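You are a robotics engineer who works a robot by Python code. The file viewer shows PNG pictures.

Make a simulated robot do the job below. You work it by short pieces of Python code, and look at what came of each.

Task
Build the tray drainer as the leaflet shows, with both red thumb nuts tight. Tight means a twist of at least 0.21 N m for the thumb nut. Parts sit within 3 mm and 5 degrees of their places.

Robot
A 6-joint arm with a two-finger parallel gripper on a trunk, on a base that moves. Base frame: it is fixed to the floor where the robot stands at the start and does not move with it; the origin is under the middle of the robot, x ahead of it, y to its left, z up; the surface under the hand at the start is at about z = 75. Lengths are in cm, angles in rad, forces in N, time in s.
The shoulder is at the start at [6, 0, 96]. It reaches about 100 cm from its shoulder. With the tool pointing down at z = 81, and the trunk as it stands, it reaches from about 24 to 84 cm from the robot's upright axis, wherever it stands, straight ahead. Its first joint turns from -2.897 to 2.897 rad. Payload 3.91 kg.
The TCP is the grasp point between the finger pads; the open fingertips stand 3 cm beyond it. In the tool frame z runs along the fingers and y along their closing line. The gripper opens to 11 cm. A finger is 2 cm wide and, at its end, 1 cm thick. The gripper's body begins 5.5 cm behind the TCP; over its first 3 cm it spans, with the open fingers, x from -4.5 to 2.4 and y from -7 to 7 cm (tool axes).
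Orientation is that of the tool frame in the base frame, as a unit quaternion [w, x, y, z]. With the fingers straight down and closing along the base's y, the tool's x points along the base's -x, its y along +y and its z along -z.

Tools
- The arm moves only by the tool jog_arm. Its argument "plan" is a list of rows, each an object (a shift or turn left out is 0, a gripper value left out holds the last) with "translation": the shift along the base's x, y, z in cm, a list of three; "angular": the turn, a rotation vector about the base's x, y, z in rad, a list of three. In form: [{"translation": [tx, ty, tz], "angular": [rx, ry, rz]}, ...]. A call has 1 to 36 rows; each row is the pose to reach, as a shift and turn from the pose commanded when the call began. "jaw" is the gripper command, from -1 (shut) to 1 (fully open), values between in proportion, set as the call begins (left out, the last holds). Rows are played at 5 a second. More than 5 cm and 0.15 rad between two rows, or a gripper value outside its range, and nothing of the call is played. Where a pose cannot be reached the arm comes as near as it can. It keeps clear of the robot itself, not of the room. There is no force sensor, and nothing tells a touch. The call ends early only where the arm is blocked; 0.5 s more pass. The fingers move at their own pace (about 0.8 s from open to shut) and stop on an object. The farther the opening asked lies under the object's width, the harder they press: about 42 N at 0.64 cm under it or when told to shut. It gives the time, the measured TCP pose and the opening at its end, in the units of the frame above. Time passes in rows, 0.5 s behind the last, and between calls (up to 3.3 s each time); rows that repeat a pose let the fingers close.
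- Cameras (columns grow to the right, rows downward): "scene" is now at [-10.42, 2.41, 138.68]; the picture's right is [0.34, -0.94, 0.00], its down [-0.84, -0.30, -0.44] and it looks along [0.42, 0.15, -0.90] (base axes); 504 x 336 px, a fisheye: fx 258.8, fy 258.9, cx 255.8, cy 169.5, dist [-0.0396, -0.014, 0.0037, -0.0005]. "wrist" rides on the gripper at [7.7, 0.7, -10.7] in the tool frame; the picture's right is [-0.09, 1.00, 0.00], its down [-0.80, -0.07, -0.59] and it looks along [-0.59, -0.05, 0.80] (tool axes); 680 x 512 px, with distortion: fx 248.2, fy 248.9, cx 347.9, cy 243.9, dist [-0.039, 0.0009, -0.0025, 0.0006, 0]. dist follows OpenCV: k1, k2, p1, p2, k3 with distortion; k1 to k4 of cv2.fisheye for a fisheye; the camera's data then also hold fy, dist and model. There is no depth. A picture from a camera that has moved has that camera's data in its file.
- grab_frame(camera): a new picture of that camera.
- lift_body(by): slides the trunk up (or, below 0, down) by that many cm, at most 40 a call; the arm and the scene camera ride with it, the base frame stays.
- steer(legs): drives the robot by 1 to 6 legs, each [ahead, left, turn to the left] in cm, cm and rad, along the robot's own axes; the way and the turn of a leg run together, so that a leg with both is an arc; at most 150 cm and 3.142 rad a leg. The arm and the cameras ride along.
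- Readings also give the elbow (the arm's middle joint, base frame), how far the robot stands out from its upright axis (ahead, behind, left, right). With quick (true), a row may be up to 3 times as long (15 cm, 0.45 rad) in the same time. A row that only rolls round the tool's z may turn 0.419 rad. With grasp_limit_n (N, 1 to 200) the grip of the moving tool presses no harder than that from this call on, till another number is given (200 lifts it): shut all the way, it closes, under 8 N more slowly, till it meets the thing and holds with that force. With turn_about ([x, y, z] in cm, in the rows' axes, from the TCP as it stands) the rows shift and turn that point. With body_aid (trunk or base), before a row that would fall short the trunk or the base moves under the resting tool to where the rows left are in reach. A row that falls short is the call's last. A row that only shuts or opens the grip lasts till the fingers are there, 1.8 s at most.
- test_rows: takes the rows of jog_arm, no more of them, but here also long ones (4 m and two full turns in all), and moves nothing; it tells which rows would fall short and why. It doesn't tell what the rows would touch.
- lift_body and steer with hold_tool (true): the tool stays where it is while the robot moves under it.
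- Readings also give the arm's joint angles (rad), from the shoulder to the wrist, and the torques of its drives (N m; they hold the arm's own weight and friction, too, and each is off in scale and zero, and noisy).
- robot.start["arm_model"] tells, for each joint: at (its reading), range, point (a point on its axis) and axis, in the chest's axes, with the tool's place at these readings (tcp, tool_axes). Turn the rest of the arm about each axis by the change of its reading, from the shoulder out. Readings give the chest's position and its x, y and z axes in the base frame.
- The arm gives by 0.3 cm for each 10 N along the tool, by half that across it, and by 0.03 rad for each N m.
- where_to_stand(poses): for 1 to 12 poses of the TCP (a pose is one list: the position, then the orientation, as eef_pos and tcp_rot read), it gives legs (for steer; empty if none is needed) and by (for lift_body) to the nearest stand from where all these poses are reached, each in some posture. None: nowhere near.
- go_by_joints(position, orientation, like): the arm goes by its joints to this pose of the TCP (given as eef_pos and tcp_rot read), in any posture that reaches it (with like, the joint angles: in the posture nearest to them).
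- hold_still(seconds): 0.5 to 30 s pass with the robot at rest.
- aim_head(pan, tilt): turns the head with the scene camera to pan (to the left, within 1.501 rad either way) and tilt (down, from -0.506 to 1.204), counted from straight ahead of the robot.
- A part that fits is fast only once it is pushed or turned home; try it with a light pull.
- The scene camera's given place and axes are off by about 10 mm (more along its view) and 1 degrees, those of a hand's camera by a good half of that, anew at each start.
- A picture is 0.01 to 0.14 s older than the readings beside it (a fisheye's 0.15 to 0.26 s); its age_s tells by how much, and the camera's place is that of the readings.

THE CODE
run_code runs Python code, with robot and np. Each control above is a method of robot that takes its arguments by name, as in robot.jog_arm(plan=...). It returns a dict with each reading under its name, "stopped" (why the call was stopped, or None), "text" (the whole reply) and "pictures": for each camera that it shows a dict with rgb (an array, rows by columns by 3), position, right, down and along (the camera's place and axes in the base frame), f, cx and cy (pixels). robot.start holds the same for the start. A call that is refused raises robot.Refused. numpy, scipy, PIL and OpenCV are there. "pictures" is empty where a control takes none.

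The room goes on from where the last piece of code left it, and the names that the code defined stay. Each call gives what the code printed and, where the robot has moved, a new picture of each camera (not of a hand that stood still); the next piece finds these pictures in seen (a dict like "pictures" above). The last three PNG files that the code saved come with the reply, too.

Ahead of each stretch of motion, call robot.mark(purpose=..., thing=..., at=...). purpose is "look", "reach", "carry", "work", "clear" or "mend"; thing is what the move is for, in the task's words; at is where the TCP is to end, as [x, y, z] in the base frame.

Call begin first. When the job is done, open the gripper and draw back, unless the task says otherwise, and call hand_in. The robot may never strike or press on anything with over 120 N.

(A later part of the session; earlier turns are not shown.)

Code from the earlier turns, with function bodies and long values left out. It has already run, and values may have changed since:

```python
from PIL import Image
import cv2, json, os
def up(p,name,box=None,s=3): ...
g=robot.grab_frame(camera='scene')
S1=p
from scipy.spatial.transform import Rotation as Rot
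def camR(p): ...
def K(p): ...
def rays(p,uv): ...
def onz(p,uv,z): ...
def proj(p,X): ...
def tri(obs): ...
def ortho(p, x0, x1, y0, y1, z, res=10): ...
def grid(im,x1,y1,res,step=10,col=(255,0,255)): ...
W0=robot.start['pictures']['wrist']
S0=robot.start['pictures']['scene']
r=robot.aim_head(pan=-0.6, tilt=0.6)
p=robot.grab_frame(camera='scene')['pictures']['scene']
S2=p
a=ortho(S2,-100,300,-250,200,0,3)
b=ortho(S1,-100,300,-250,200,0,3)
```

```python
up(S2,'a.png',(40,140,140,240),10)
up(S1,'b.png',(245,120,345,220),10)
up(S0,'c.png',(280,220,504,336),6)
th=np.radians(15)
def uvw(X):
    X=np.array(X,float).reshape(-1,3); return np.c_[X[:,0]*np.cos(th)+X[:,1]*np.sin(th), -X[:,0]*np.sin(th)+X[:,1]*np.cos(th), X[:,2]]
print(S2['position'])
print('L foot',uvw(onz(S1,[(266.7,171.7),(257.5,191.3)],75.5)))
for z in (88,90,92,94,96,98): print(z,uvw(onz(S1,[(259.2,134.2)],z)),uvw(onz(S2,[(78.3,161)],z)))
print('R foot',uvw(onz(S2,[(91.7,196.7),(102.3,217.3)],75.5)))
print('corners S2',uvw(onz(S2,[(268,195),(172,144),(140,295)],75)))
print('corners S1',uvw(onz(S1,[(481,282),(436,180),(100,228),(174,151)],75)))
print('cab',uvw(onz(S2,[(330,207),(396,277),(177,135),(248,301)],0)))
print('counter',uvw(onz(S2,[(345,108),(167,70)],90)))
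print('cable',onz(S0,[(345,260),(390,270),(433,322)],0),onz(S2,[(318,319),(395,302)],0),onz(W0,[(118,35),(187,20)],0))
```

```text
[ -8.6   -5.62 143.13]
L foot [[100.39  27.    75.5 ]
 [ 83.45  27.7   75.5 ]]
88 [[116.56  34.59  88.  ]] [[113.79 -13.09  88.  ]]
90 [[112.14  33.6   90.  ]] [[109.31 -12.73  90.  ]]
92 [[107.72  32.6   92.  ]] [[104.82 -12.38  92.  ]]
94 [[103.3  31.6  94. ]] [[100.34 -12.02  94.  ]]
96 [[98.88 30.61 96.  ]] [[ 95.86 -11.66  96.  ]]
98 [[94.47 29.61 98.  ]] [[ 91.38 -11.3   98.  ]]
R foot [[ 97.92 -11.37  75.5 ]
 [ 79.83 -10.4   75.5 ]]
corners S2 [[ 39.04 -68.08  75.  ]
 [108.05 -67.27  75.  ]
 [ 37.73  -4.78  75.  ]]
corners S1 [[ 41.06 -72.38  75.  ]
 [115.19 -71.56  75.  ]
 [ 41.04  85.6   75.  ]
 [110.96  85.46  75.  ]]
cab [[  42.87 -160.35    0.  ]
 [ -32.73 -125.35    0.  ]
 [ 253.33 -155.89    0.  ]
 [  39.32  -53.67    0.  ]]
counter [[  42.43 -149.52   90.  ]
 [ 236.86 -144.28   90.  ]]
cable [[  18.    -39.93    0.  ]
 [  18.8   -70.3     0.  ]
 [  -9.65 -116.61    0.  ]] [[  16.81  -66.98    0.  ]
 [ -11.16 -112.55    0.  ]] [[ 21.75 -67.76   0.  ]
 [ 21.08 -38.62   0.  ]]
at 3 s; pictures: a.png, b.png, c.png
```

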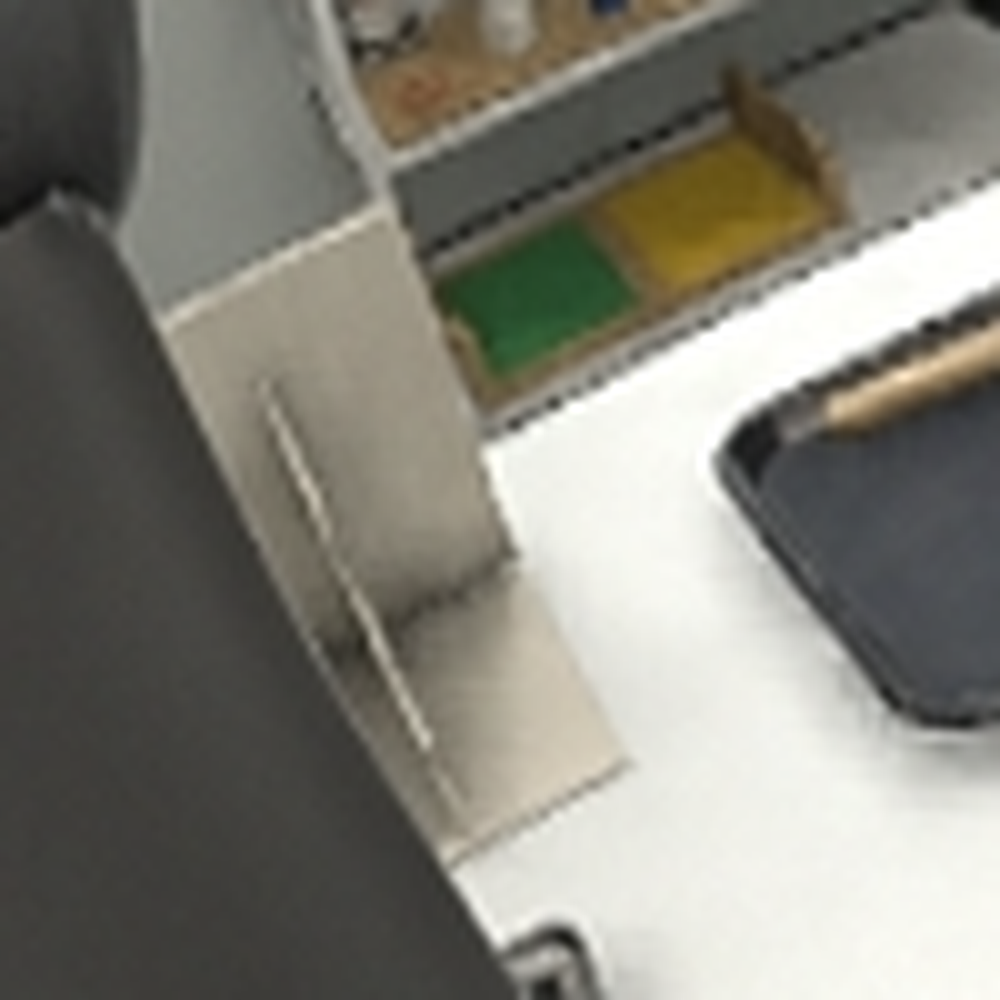

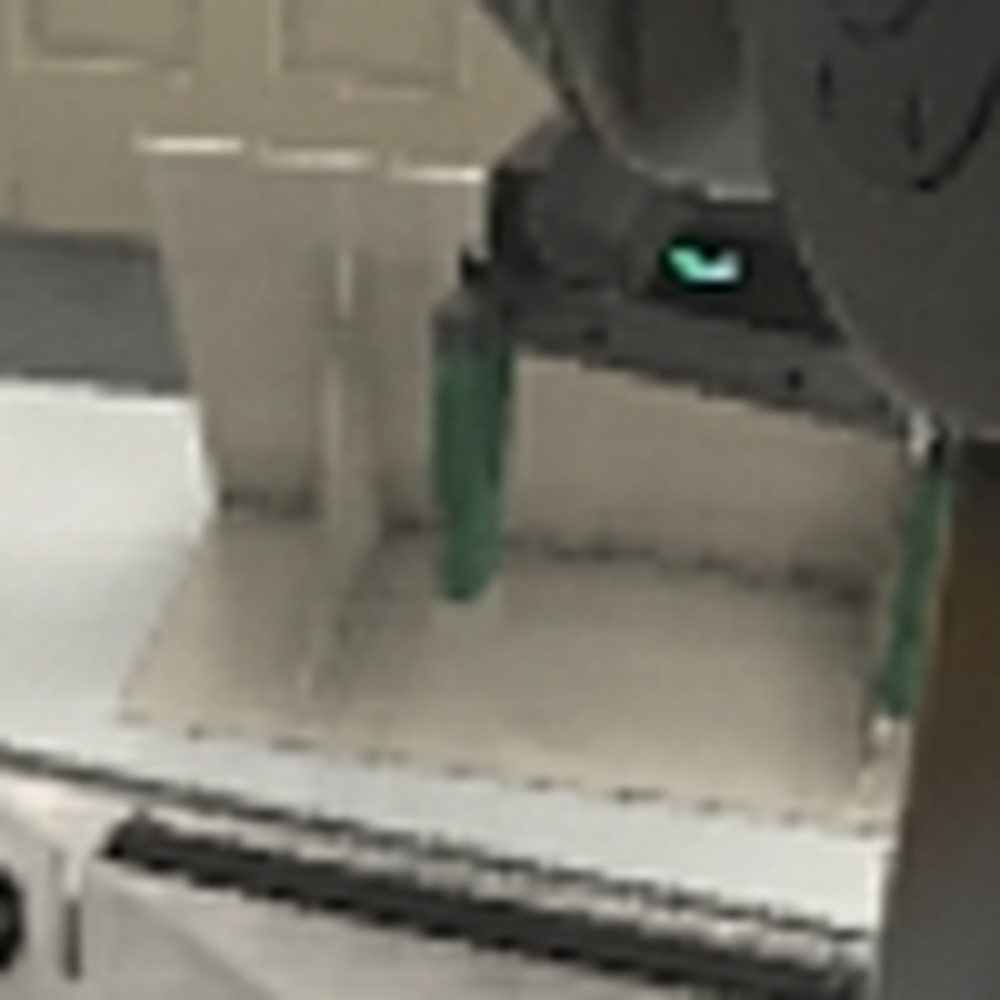

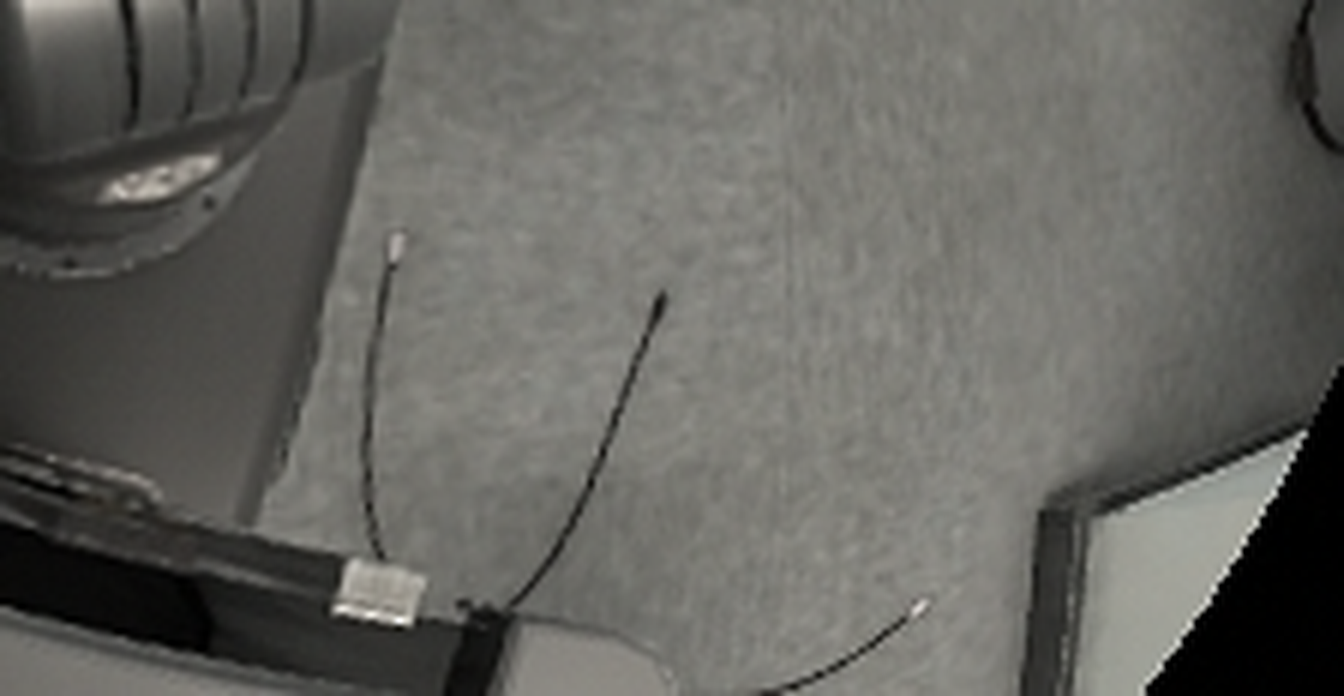

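```python
def xyz(P):
    P=np.array(P,float).reshape(-1,3); return np.c_[P[:,0]*np.cos(th)-P[:,1]*np.sin(th), P[:,0]*np.sin(th)+P[:,1]*np.cos(th), P[:,2]]
print('casters',uvw(onz(S0,[(156,250),(146,312)],3)))
print('seat',uvw(onz(S0,[(115,235),(112,300),(75,205)],47)))
for z in (70,80,90,100): print('back',z,uvw(onz(S0,[(5,148),(100,212),(28,186)],z)), uvw(onz(S1,[(28,227)],z)))
print(tri([(S0,(4,148)),(S1,(28,227))]))
# kinematic model
AM=robot.start['arm_model']
JI=[0,1,3,4,5,6]
def fk(q,chest=None,CA=None):
    Rm=np.eye(3); t=np.zeros(3); pts=[]
    for i in JI:
        a=np.array(AM['axis'][i]); a=a/np.linalg.norm(a); p=np.array(AM['point'][i])
        pts.append(Rm@p+t)
        Ri=Rot.from_rotvec(a*(q[i]-AM['at'][i])).as_matrix()
        t=t+Rm@(p-Ri@p); Rm=Rm@Ri
    P=Rm@np.array(AM['tcp'])+t; O=Rm@np.array(AM['tool_axes']).T
    if chest is not None:
        P=chest+CA@P; O=CA@O; pts=[chest+CA@x for x in pts]
    return P,O,np.array(pts)
from scipy.optimize import least_squares
def Rz(a): return Rot.from_euler('z',a).as_matrix()
def ik(P,O,base,q0):
    # base = (x,y,heading,chest z)
    ch=np.array([base[0],base[1],base[3]]); CA=Rz(base[2])
    lo=np.array([AM['range'][i][0] for i in JI]); hi=np.array([AM['range'][i][1] for i in JI])
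    def full(x):
        q=np.zeros(7); q[JI]=x; return q
    def f(x):
        p,o,_=fk(full(x),ch,CA); return np.r_[p-P,30*Rot.from_matrix(o@O.T).as_rotvec()]
    s=least_squares(f,np.clip(np.array(q0)[JI],lo+1e-3,hi-1e-3),bounds=(lo,hi))
    return full(s.x),np.linalg.norm(s.fun)
RD=np.diag([-1.,1,-1])
def down(yaw): return Rz(yaw)@RD
def quat(O):
    q=Rot.from_matrix(O).as_quat(); return [float(q[3]),float(q[0]),float(q[1]),float(q[2])]
def mat(q): return Rot.from_quat([q[1],q[2],q[3],q[0]]).as_matrix()
q0=robot.start['joint angles']
for e in (0.035,0.2,0.3,0.4,0.6):
    q=np.array(q0); q[3]=e; _,_,pts=fk(q); print(e,np.linalg.norm(pts[4]-pts[1]))
b=xyz([9,10,0])[0]
for u in (88,90,92,94):
  for yaw in (2.8,-2.8):
    q,e=ik(xyz([u,8,107])[0],down(th+yaw),(b[0],b[1],th,112),[0,1,0,.5,0,1.5,-yaw]); print(u,yaw,q,round(e,2))
```

```text
casters [[  3.33  61.31   3.  ]
 [-33.51  62.76   3.  ]]
seat [[  1.75  62.65  47.  ]
 [-25.1   59.59  47.  ]
 [ 10.81  89.6   47.  ]]
back 70 [[ 26.14 144.14  70.  ]
 [  5.17  56.07  70.  ]
 [  8.74 102.73  70.  ]] [[ 23.91 139.99  70.  ]]
back 80 [[ 20.96 123.89  80.  ]
 [  3.04  48.64  80.  ]
 [  6.1   88.5   80.  ]] [[ 19.8  121.91  80.  ]]
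back 90 [[ 15.78 103.63  90.  ]
 [  0.92  41.2   90.  ]
 [  3.45  74.28  90.  ]] [[ 15.69 103.83  90.  ]]
back 100 [[ 10.6   83.38 100.  ]
 [ -1.21  33.77 100.  ]
 [  0.8   60.05 100.  ]] [[ 11.59  85.74 100.  ]]
(array([-11.68,  99.92,  92.45]), [array([ 0.3, -0.2]), array([-0.3,  0.1])])
0.035 79.08111047829796
0.2 77.88220041608669
0.3 76.90110540732566
0.4 75.73097587784832
0.6 72.8364122961071
88 2.8 [-0.06  1.15  0.    0.48 -0.    1.52 -2.74] 0.0
88 -2.8 [-0.06  1.15  0.    0.48 -0.    1.52  2.86] 0.0
90 2.8 [-0.06  1.22  0.    0.32 -0.    1.6  -2.74] 0.0
90 -2.8 [-0.06  1.22  0.    0.32 -0.    1.6   2.86] 0.0
92 2.8 [-0.06  1.32  0.    0.11 -0.    1.71 -2.74] 0.0
92 -2.8 [-0.06  1.32  0.    0.11 -0.    1.71  2.86] 0.0
94 2.8 [-0.06  1.36  0.    0.03 -0.    1.72 -2.74] 1.25
94 -2.8 [-0.06  1.36  0.    0.03 -0.    1.72  2.86] 1.25
at 3 s; pictures: none, as the robot has not moved
```

```python
O0=mat(robot.start['tcp_rot']); P0=np.array(robot.start['eef_pos'])
CT=O0.T@(W0['position']-P0); CR=O0.T@camR(W0)
print(CT,CR)
def fakecam(P,O):
    p=dict(W0); p['position']=P+O@CT; Rm=O@CR; p['right'],p['down'],p['along']=Rm.T; return p
def leafpts(top=(85,102)):
    return np.array([xyz([99+(top[0]-99)*a,-11+38*b,75.5+(top[1]-75.5)*a])[0] for a in np.linspace(0,1,6) for b in np.linspace(0,1,8)])
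b=xyz([10,10,0])[0]
ims=[]
for (u,z,yaw,tilt) in [(92,107,2.9,0),(90,115,2.9,0),(87,108,2.9,-0.25),(99,111,2.9,0.35),(92,108,1.57,0),(99,112,1.9,0.35)]:
    O=Rot.from_rotvec(Rz(th)@np.array([0,-tilt,0])).as_matrix()@down(th+yaw); P=xyz([u,8,z])[0]
    q,e=ik(P,O,(b[0],b[1],th,112.3),[0,1,0,.5,0,1.5,-yaw]); print(u,z,yaw,tilt,q,round(e,2))
    im=W0['rgb'].copy()
    for x in proj(fakecam(P,O),leafpts()):
        if np.isfinite(x).all(): cv2.circle(im,(int(x[0]),int(x[1])),3,(255,0,0),-1)
    ims.append(im)
Image.fromarray(np.vstack([np.hstack(ims[:3]),np.hstack(ims[3:])])).resize((1530,768)).save('a.png')
```

```text
[  7.85   0.78 -10.62] [[-0.09 -0.8  -0.59]
 [ 1.   -0.07 -0.05]
 [ 0.   -0.59  0.8 ]]
92 107 2.9 0 [-0.06  1.27  0.    0.23 -0.    1.64 -2.84] 0.0
90 115 2.9 0 [-0.06  1.16  0.    0.23 -0.    1.75 -2.84] 0.0
87 108 2.9 -0.25 [-0.06  1.27  0.    0.22  0.02  1.91 -2.84] 0.0
99 111 2.9 0.35 [-0.06  1.26  0.    0.17 -0.02  1.36 -2.84] 0.0
92 108 1.57 0 [-0.06  1.27  0.    0.21 -0.    1.67 -1.51] 0.0
99 112 1.9 0.35 [-0.06  1.26  0.    0.14 -0.02  1.39 -1.84] 0.0
at 3 s; pictures: a.png
```

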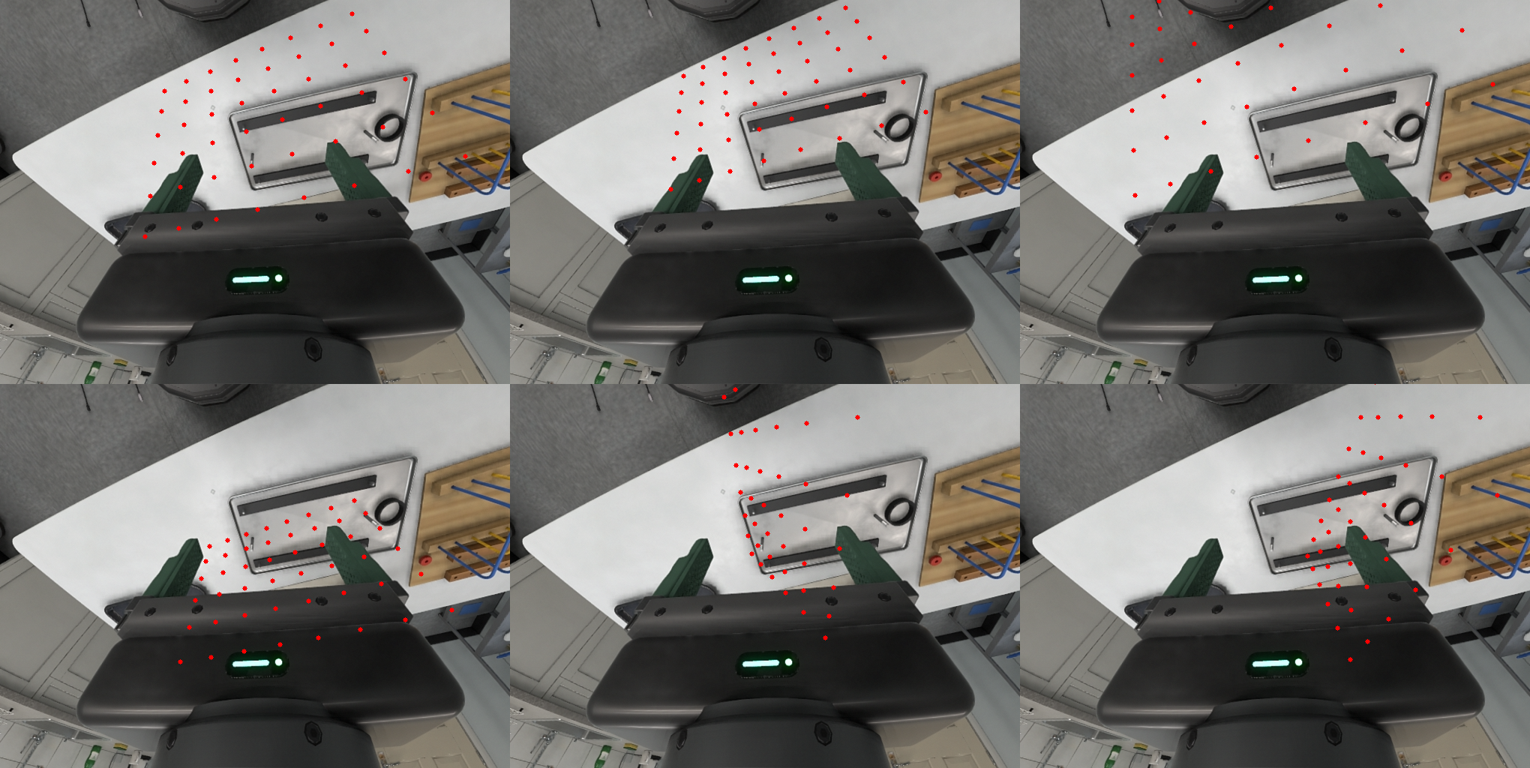

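```python
LOG=[]
def st(r):
    global cur
    cur=r
    return r
def pose(r=None):
    r=r or cur
    return np.array(r['eef_pos'],float), mat(r['tcp_rot'])
def leg_to(r,u,v,hd):
    x,y,h=r['robot x, y, heading']; t=xyz([u,v,0])[0][:2]; d=t-np.array([x,y]); tn=hd-h
    a=(Rz(-(h+tn/2))[:2,:2]@d)/np.sinc(tn/2/np.pi)
    return [float(a[0]),float(a[1]),float(tn)]
def show(r):
    P,O=pose(r); x,y,h=r['robot x, y, heading']
    print('t',r['time_s'],'stopped',r['stopped'],'TCP uvw',uvw(P)[0],'rot(err from down, table axes)',np.round(Rot.from_matrix(Rz(-th)@O@RD.T).as_euler('zyx'),3).tolist(),'gap',r['finger_gap'])
    print('   q',r['joint angles'],'tau',r['joint torques'],'base',uvw([x,y,0])[0][:2],h,'chest z',r['chest position'][2])
st(r)
robot.mark(purpose="look", thing="leaflet", at=xyz([91,8,112])[0].round(1).tolist())
L=leg_to(cur,9.5,11,th); print(L)
show(st(robot.steer(legs=[L])))
show(st(robot.lift_body(by=16)))
show(st(robot.aim_head(pan=0.75,tilt=0.9)))
S3=robot.grab_frame(camera='scene')['pictures']['scene']
W1=robot.grab_frame(camera='wrist')['pictures']['wrist']
up(S3,'a.png',None,3)
print(cur['text'])
```

```text
[8.166654749955747, 12.17911981285532, 0.2587993877991494]
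t 4.8 stopped None TCP uvw [ 57.68  29.86 108.58] rot(err from down, table axes) [-0.003, 0.002, -0.002] gap 11.04
   q [-0.565, 0.361, 0.0, 1.316, 0.0, 1.466, 0.565] tau [-0.57, -13.73, -0.04, -7.88, -0.64, 0.03, -0.07] base [ 9.46 11.09] 0.264 chest z 96.09
t 7.3 stopped None TCP uvw [ 57.72  29.93 124.77] rot(err from down, table axes) [-0.003, 0.002, -0.002] gap 11.04
   q [-0.564, 0.361, 0.0, 1.314, 0.0, 1.466, 0.564] tau [-0.7, -14.35, -0.35, -8.03, -0.65, 0.13, -0.09] base [ 9.48 11.11] 0.264 chest z 111.92
t 9.2 stopped None TCP uvw [ 57.73  29.94 124.81] rot(err from down, table axes) [-0.003, 0.002, -0.002] gap 11.04
   q [-0.565, 0.361, 0.0, 1.314, 0.0, 1.468, 0.564] tau [-0.82, -13.25, -0.18, -7.69, -0.61, 0.06, -0.07] base [ 9.48 11.11] 0.264 chest z 111.92
time_s: 9.2
eef_pos: [48.01, 43.86, 124.81]
tcp_rot: [-0.001, -0.129, 0.992, -0.001]
finger_gap: 11.04
joint angles: [-0.565, 0.361, 0.0, 1.314, 0.0, 1.468, 0.564]
joint torques: [-0.82, -13.25, -0.18, -7.69, -0.61, 0.06, -0.07]
elbow: [19.37, 22.35, 153.78]
trunk travel left (down, up): [-53.5, 0.5]
robot x, y, heading: [6.28, 13.18, 0.264]
stands out: [53.2, 28.0, 29.5, 28.0]
chest position: [6.4, 13.2, 111.92]
chest axes: [[0.967, 0.2548, -0.0007], [-0.2548, 0.967, -0.0007], [0.0005, 0.0008, 1.0]]
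head pan, tilt: [0.752, 0.899]
at 9 s; pictures: scene, wrist, a.png
```

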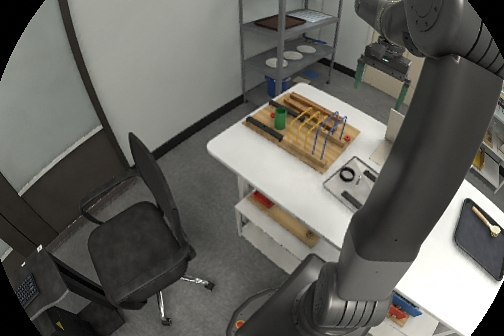

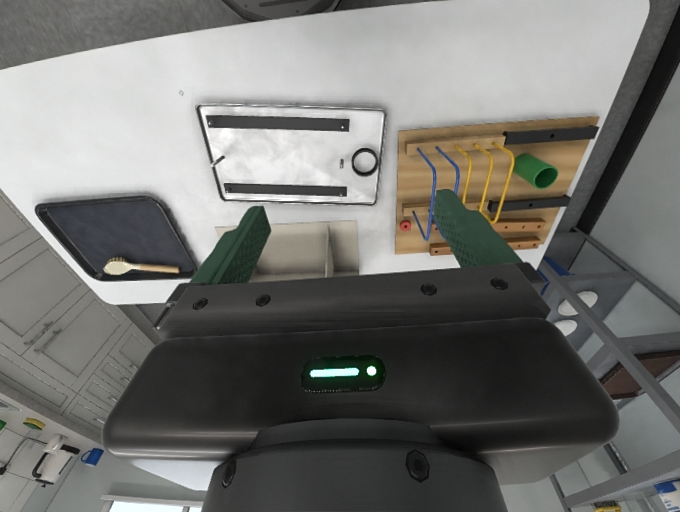

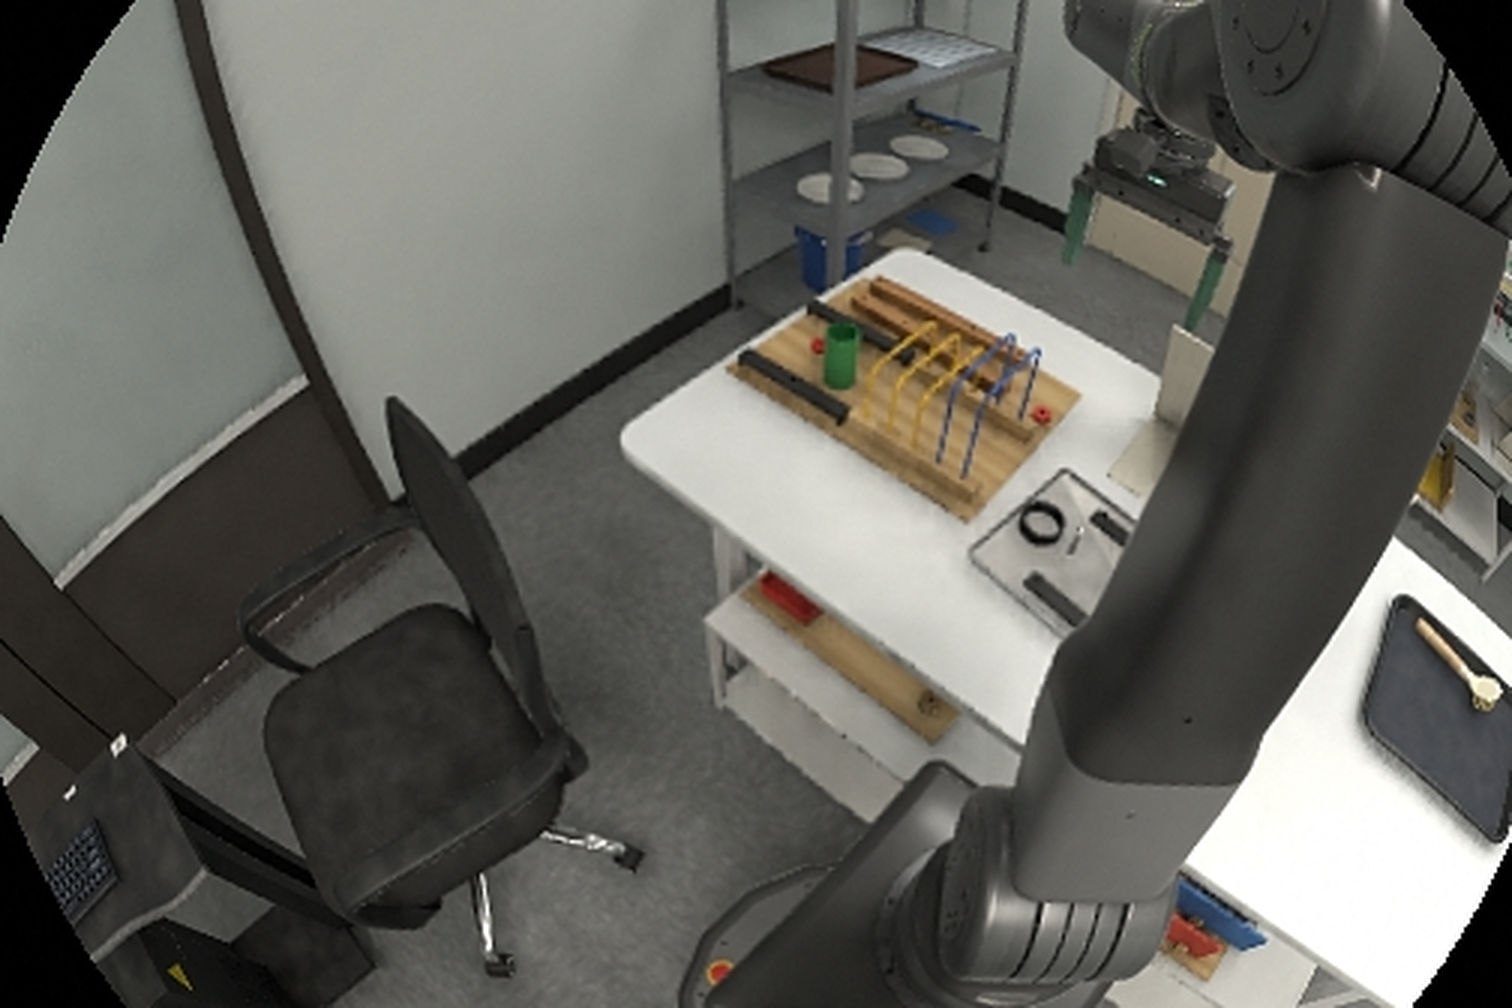

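```python
X,e=tri([(S1,(259.2,134.2)),(S3,(390.7,108.3))]); print(uvw(X),e)
for z in (94,96,98,100,102,104): print(z,uvw(onz(S3,[(390.7,108.3)],z)))
print('foot',uvw(onz(S3,[(385,138.5),(369.5,159)],75.5)))
print('casters',uvw(onz(S3,[(211,286),(167,322)],3)))
def orthoT(p,u0,u1,v0,v1,z,res=10):
    us=np.arange(u1,u0,-1/res); vs=np.arange(v1,v0,-1/res)
    Ug,Vg=np.meshgrid(us,vs,indexing='ij')
    uv=proj(p,xyz(np.c_[Ug.ravel(),Vg.ravel(),np.full(Ug.size,z)])).reshape(*Ug.shape,2).astype(np.float32)
    uv=np.nan_to_num(uv,nan=-10)
    return cv2.remap(p['rgb'],uv[...,0],uv[...,1],cv2.INTER_CUBIC)
def top(p,name,u0,u1,v0,v1,z,res,step=5):
    Image.fromarray(grid(orthoT(p,u0,u1,v0,v1,z,res),u1,v1,res,step)).save(name)
top(W1,'a.png',35,115,-15,95,75,13)
up(W1,'b.png',(385,105,615,265),7)
up(W1,'c.png',(185,90,400,215),7)
```

```text
[[94.69 29.36 98.14]] [array([ 0.7, -0.4]), array([-0.8,  0.1])]
94 [[101.97  30.    94.  ]]
96 [[98.65 29.58 96.  ]]
98 [[95.34 29.16 98.  ]]
100 [[ 92.03  28.74 100.  ]]
102 [[ 88.72  28.32 102.  ]]
104 [[ 85.4  27.9 104. ]]
foot [[103.84  26.88  75.5 ]
 [ 84.72  27.42  75.5 ]]
casters [[  4.84  58.95   3.  ]
 [-31.77  60.     3.  ]]
at 9 s; pictures: a.png, b.png, c.png
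```

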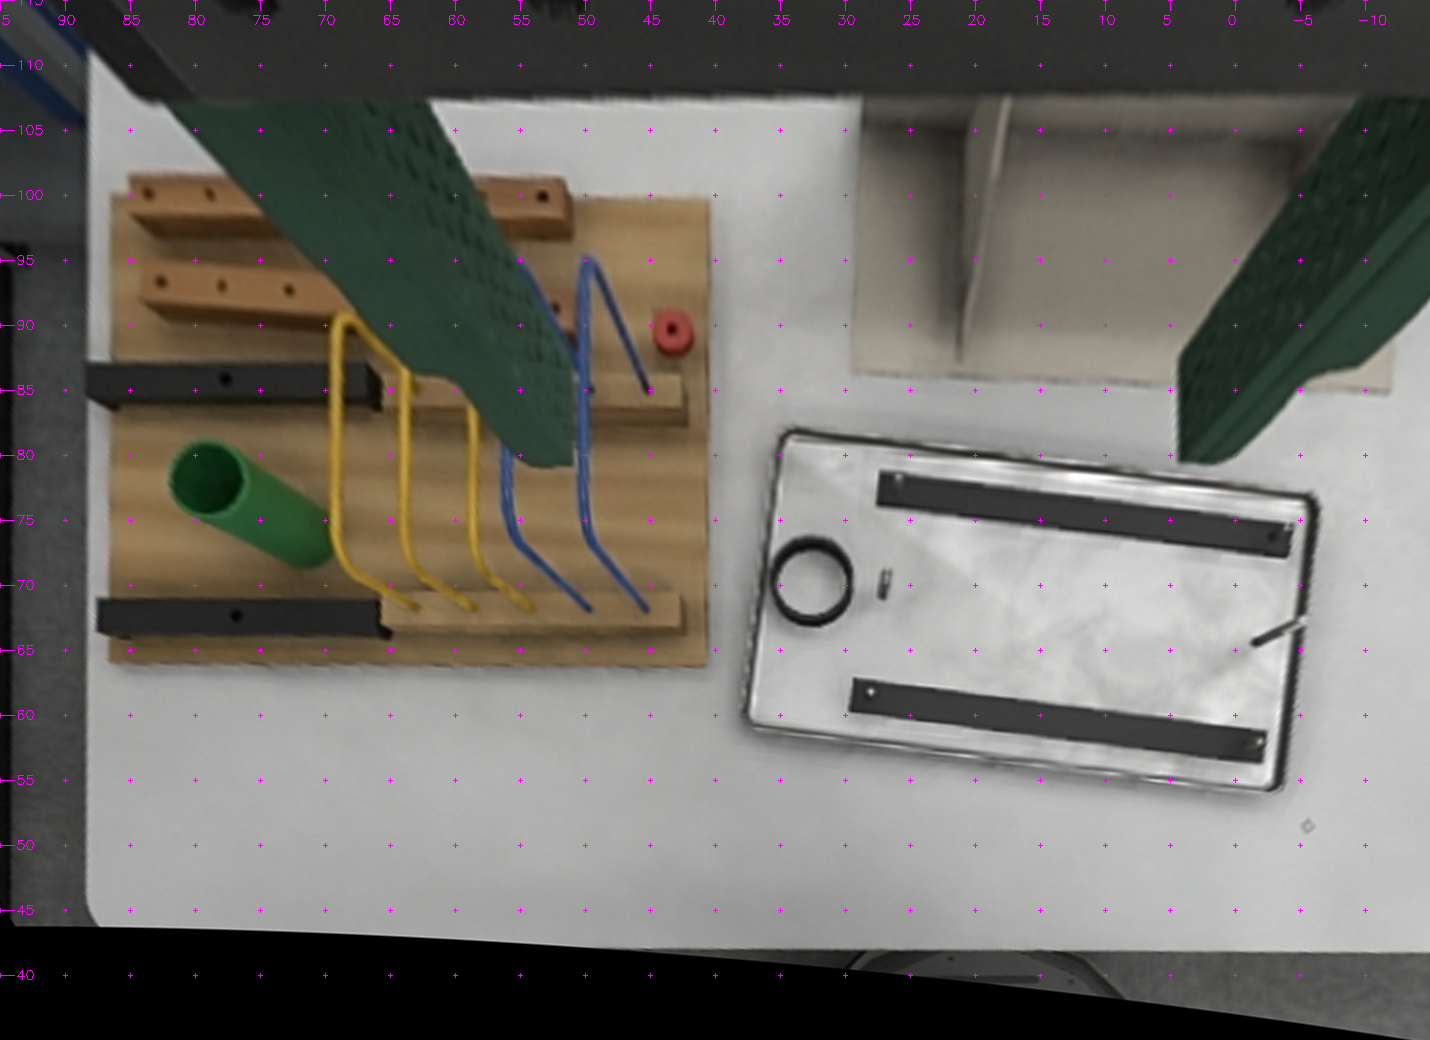

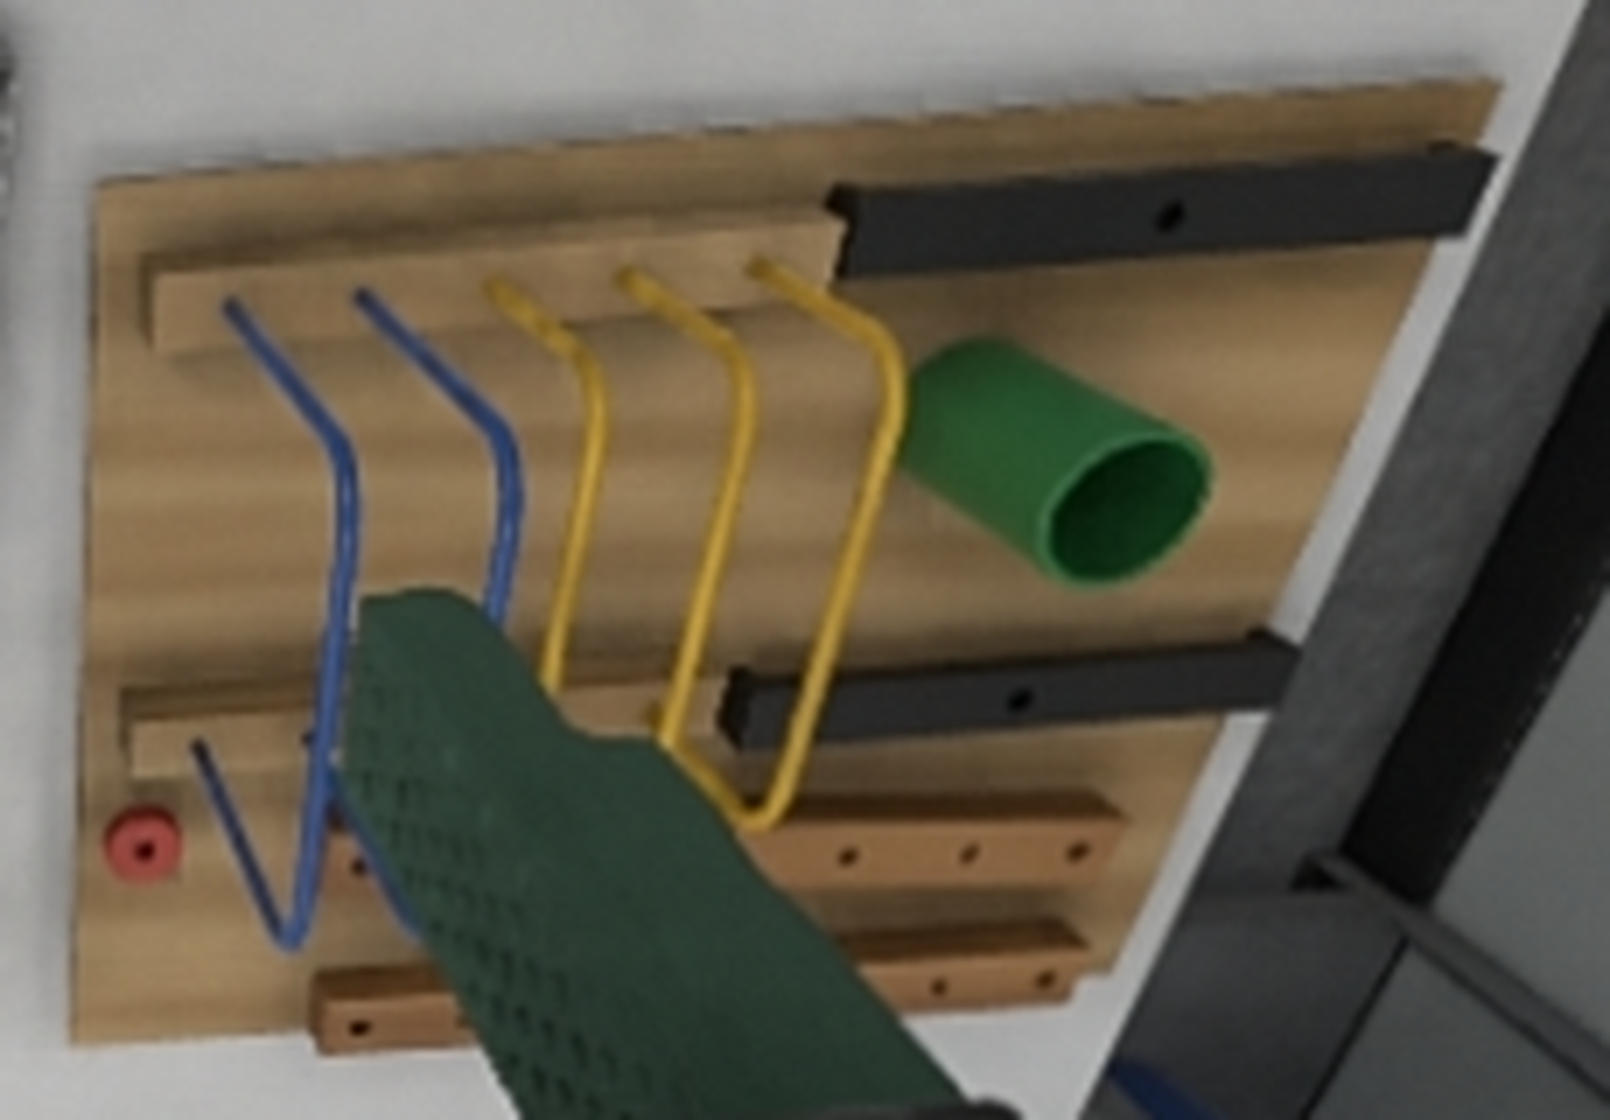

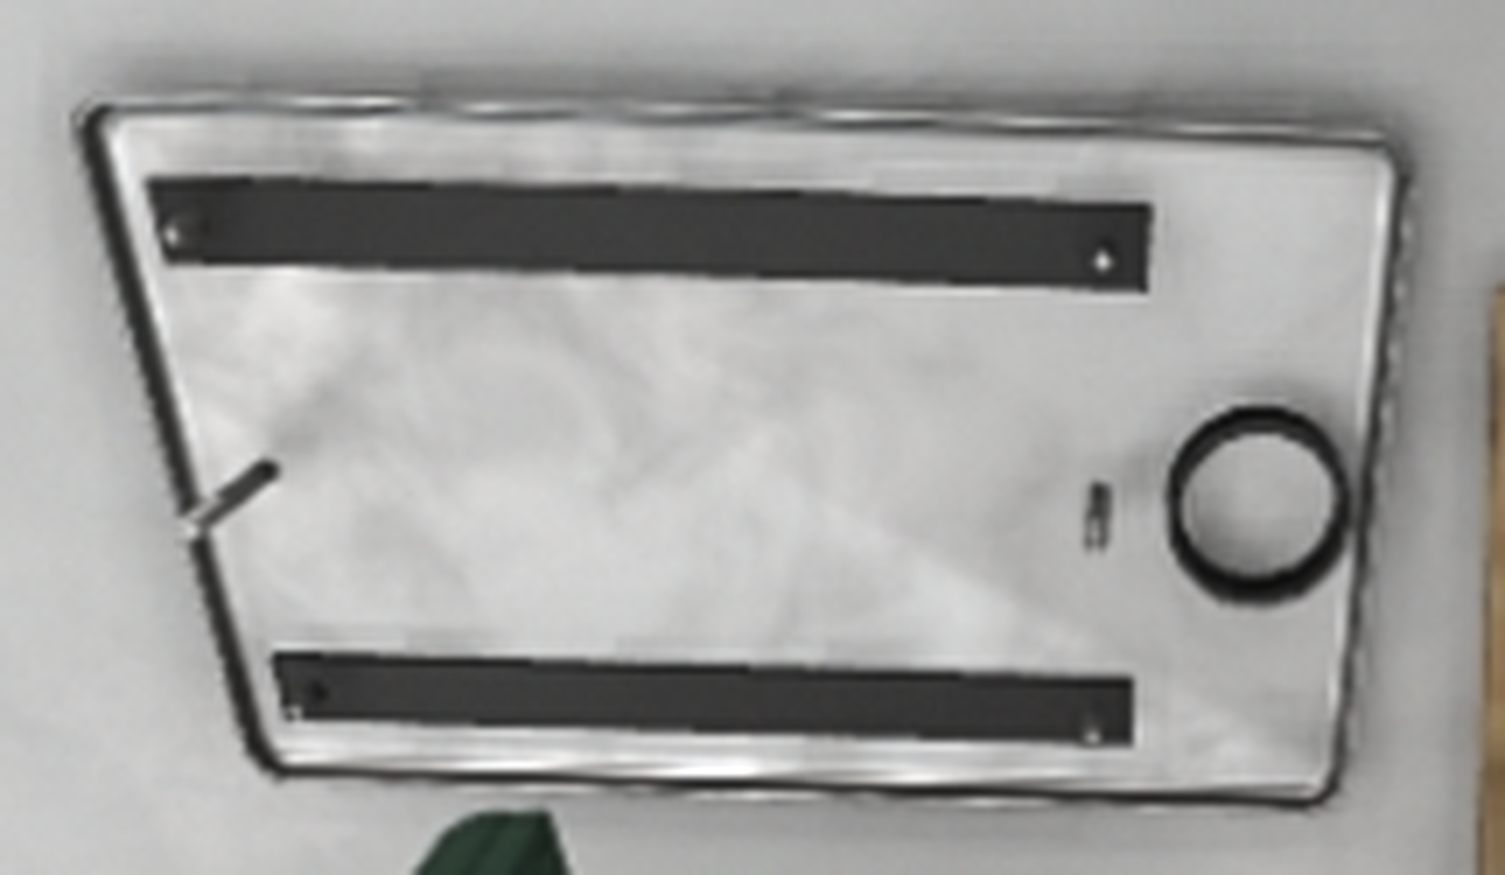

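```python
print('leg foot',uvw(onz(S3,[(240,235.5)],0)))
print('shelf corner',[uvw(onz(S3,[(235.3,207)],z))[0] for z in (25,30,35,40)])
print(uvw(tri([(S3,(235.3,207)),(S0,(125.5,159))])[0]), uvw(tri([(S3,(240,235.5)),(S0,(150,186))])[0]))
print('table edge',uvw(onz(S3,[(240,172),(335,245),(420,300)],75)))
X,e=tri([(W0,(284,144)),(W1,(181,93))]); print('speck',uvw(X),e)
def leafpts(top=(93,100),foot=103.5):
    return np.array([xyz([foot+(top[0]-foot)*a,-11+39*b,75.5+(top[1]-75.5)*a])[0] for a in np.linspace(0,1,6) for b in np.linspace(0,1,8)])
b=xyz([9.5,11,0])[0]
ims=[]
for (u,z,yaw,tilt) in [(92,108,2.9,0),(96,110,2.9,0.2),(98.5,111,2.9,0.33),(97,116,2.9,0.33),(100,119,2.9,0.5),(95,122,2.9,0.33)]:
    O=Rot.from_rotvec(Rz(th)@np.array([0,-tilt,0])).as_matrix()@down(th+yaw); P=xyz([u,9,z])[0]
    q,e=ik(P,O,(b[0],b[1],th,112),[0,1,0,.5,0,1.5,-yaw]); print(u,z,yaw,tilt,q,round(e,2),uvw(P+O@CT))
    im=W0['rgb'].copy()
    for x in proj(fakecam(P,O),leafpts()):
        if np.isfinite(x).all(): cv2.circle(im,(int(x[0]),int(x[1])),3,(255,0,0),-1)
    ims.append(im)
Image.fromarray(np.vstack([np.hstack(ims[:3]),np.hstack(ims[3:])])).resize((1530,768)).save('a.png')
```

```text
leg foot [[42.28 71.35  0.  ]]
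shelf corner [array([46.5 , 77.53, 25.  ]), array([44.68, 75.22, 30.  ]), array([42.87, 72.91, 35.  ]), array([41.05, 70.61, 40.  ])]
[[39.42 70.17 42.03]] [[36.95 66.27 16.  ]]
table edge [[ 40.93  64.56  75.  ]
 [ 40.35  18.21  75.  ]
 [ 42.43 -22.18  75.  ]]
speck [[51.45 -6.2  73.83]] [array([-0. ,  0.8]), array([ 0.1, -0.6])]
92 108 2.9 0 [-0.06  1.29  0.    0.14 -0.    1.7  -2.84] 0.0 [[ 99.44   6.36 118.62]]
96 110 2.9 0.2 [-0.06  1.29  0.    0.11 -0.01  1.54 -2.84] 0.0 [[101.18   6.36 121.89]]
98.5 111 2.9 0.33 [-0.06  1.29  0.    0.11 -0.02  1.42 -2.84] 0.0 [[102.09   6.36 123.46]]
97 116 2.9 0.33 [-0.06  1.21  0.    0.12 -0.02  1.48 -2.84] 0.0 [[100.59   6.36 128.46]]
100 119 2.9 0.5 [-0.06  1.21  0.    0.08 -0.03  1.35 -2.84] 0.0 [[101.43   6.36 131.88]]
95 122 2.9 0.33 [-0.06  1.14  0.    0.11 -0.02  1.57 -2.84] 0.0 [[ 98.59   6.36 134.46]]
at 9 s; pictures: a.png
```

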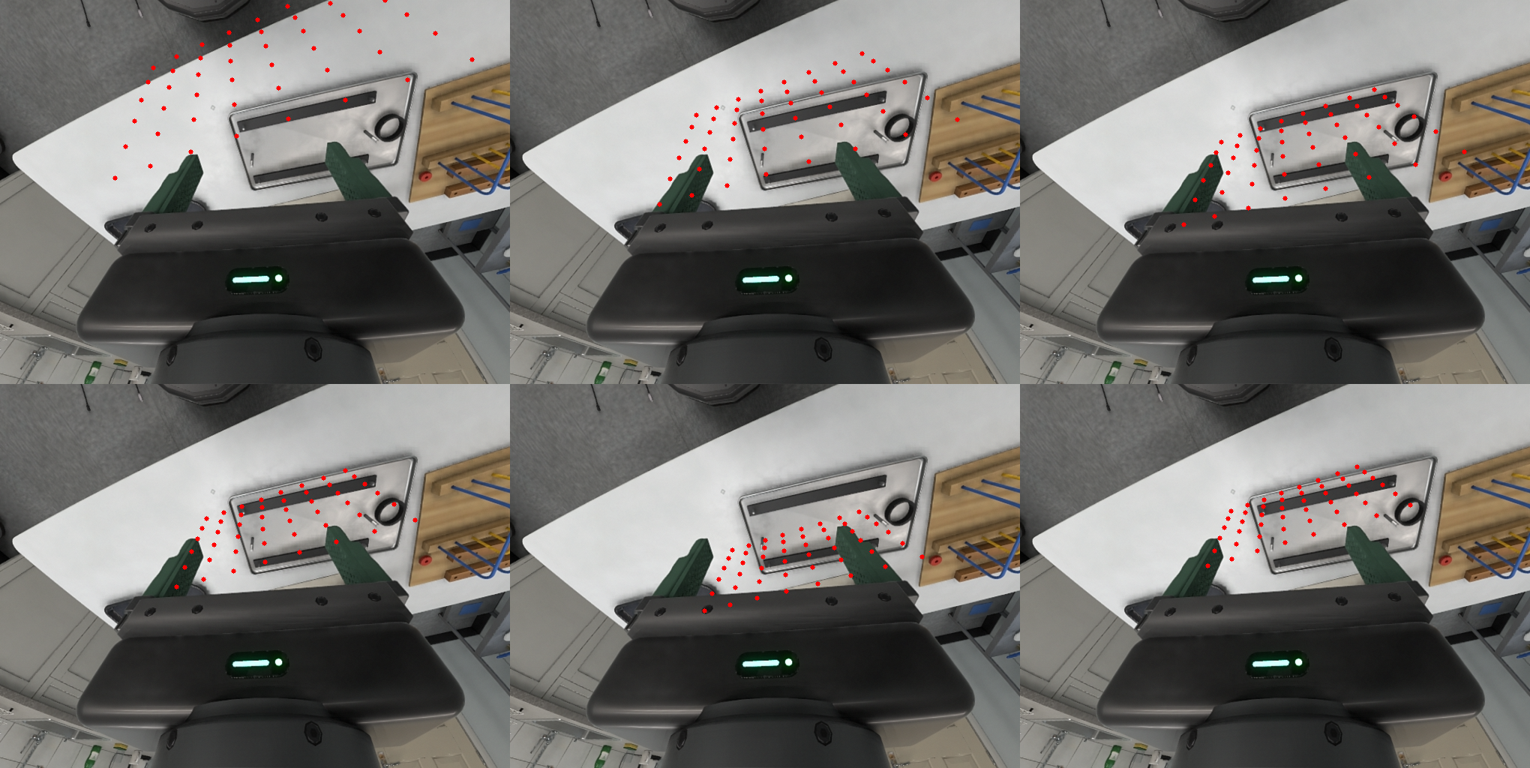

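```python
from scipy.spatial.transform import Slerp
from scipy.interpolate import PchipInterpolator
def T(u,v,z): return xyz([u,v,z])[0]
def ori(yaw,tilt=0,tdir=0):
    # yaw about vertical in table axes; tilt: fingertips lean toward table-direction tdir
    ax=Rz(th+tdir)@np.array([0,-1.,0])
    return Rot.from_rotvec(ax*tilt).as_matrix()@down(th+yaw)
def rows_from(P0,O0,poses):
    return [{'translation':[float(x) for x in (P-P0)],'angular':[float(x) for x in Rot.from_matrix(O@O0.T).as_rotvec()]} for P,O in poses]
def path(P0,O0,wps,step=4.5,astep=0.14,ease=True,smooth=True):
    Ps=np.array([P0]+[w[0] for w in wps]); Os=[O0]+[w[1] for w in wps]
    steps=[(w[2] if len(w)>2 else step) for w in wps]
    c=[max(np.linalg.norm(Ps[i+1]-Ps[i])/steps[i],np.linalg.norm(Rot.from_matrix(Os[i+1]@Os[i].T).as_rotvec())/astep,1e-3) for i in range(len(wps))]
    s=np.r_[0,np.cumsum(c)]
    f=PchipInterpolator(s,Ps) if (smooth and len(wps)>1) else (lambda t: np.stack([np.interp(t,s,Ps[:,k]) for k in range(3)],-1))
    sl=Slerp(s,Rot.from_matrix(np.array(Os)))
    n=max(1,int(np.ceil(s[-1]-1e-6)))
    while True:
        w=np.ones(n+(1 if ease and n>2 else 0))
        if ease and n>2: w[0]=0.55; w[-1]=0.45
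        t=np.clip(np.cumsum(w)/w.sum()*s[-1],0,s[-1])
        P=f(t); Rr=sl(t).as_matrix()
        dp=np.linalg.norm(np.diff(np.vstack([P0,P]),axis=0),axis=1).max()
        Ra=[O0]+list(Rr); da=max(np.linalg.norm(Rot.from_matrix(Ra[i+1]@Ra[i].T).as_rotvec()) for i in range(len(Rr)))
        if dp<4.95 and da<0.148: break
        n+=1
    return list(zip(P,Rr))
CMD=list(pose())
def play(poses,jaw=None,test=False,quiet=False,**kw):
    global CMD
    if test:
        r=robot.test_rows(plan=rows_from(CMD[0],CMD[1],poses[:36] if len(poses)<=36 else [poses[int(i)] for i in np.linspace(0,len(poses)-1,36)])); print(r['text']); return r
    for i in range(0,len(poses),36):
        ch=poses[i:i+36]; a=dict(kw)
        if jaw is not None: a['jaw']=float(jaw)
        r=robot.jog_arm(plan=rows_from(CMD[0],CMD[1],ch),**a); st(r); LOG.append(r)
        CMD=[ch[-1][0].copy(),ch[-1][1].copy()]
        if r['stopped']:
            print('STOPPED',r['text']); CMD=list(pose()); break
    if not quiet:
        show(r); print('   meas-cmd uvw',uvw(pose()[0]-CMD[0])[0])
    return r
def go(wps,jaw=None,test=False,step=4.5,astep=0.14,smooth=True,hold=0,**kw):
    ps=path(CMD[0],CMD[1],wps,step,astep,smooth=smooth); ps=ps+[ps[-1]]*hold
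    return play(ps,jaw,test,**kw)
def snap(cam='wrist',n=3):
    ps=[robot.grab_frame(camera=cam)['pictures'][cam] for _ in range(n)]
    p=dict(ps[-1]); p['rgb']=np.mean([x['rgb'] for x in ps],0).round().astype(np.uint8)
    p['P'],p['O']=pose(); p['q']=cur['joint angles']; p['base']=cur['robot x, y, heading']; p['gap']=cur['finger_gap']; p['chest']=cur['chest position']
    return p
W0['P'],W0['O']=pose(robot.start); W1['P'],W1['O']=pose()
wp=[(T(76,19,119),ori(1.5,0.05)),(T(93.3,9.5,109),ori(2.9,0.1))]
go(wp,test=True)
```

```text
every row is in reach
at 9 s; pictures: scene, wrist
```

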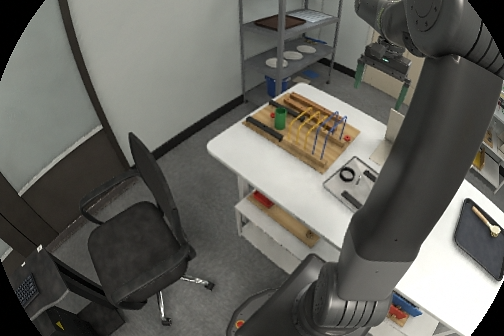

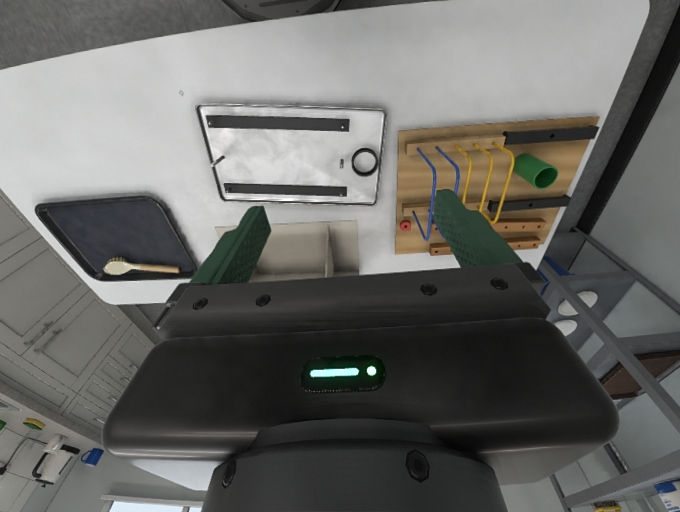

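```python
W1=snap()
robot.mark(purpose="look", thing="leaflet", at=wp[-1][0].round(1).tolist())
go(wp)
W2=snap(n=6)
up(W2,'a.png',(40,0,680,300),2.5)
```

```text
t 14.1 stopped None TCP uvw [ 93.47   9.42 108.99] rot(err from down, table axes) [2.902, -0.098, 0.002] gap 11.04
   q [-0.07, 1.239, 0.0, 0.225, -0.005, 1.578, -2.838] tau [-0.93, -30.05, -0.03, -8.19, -0.66, -0.11, -0.01] base [ 9.48 11.11] 0.264 chest z 111.92
   meas-cmd uvw [ 0.17 -0.08 -0.01]
at 14 s; pictures: scene, wrist, a.png
```

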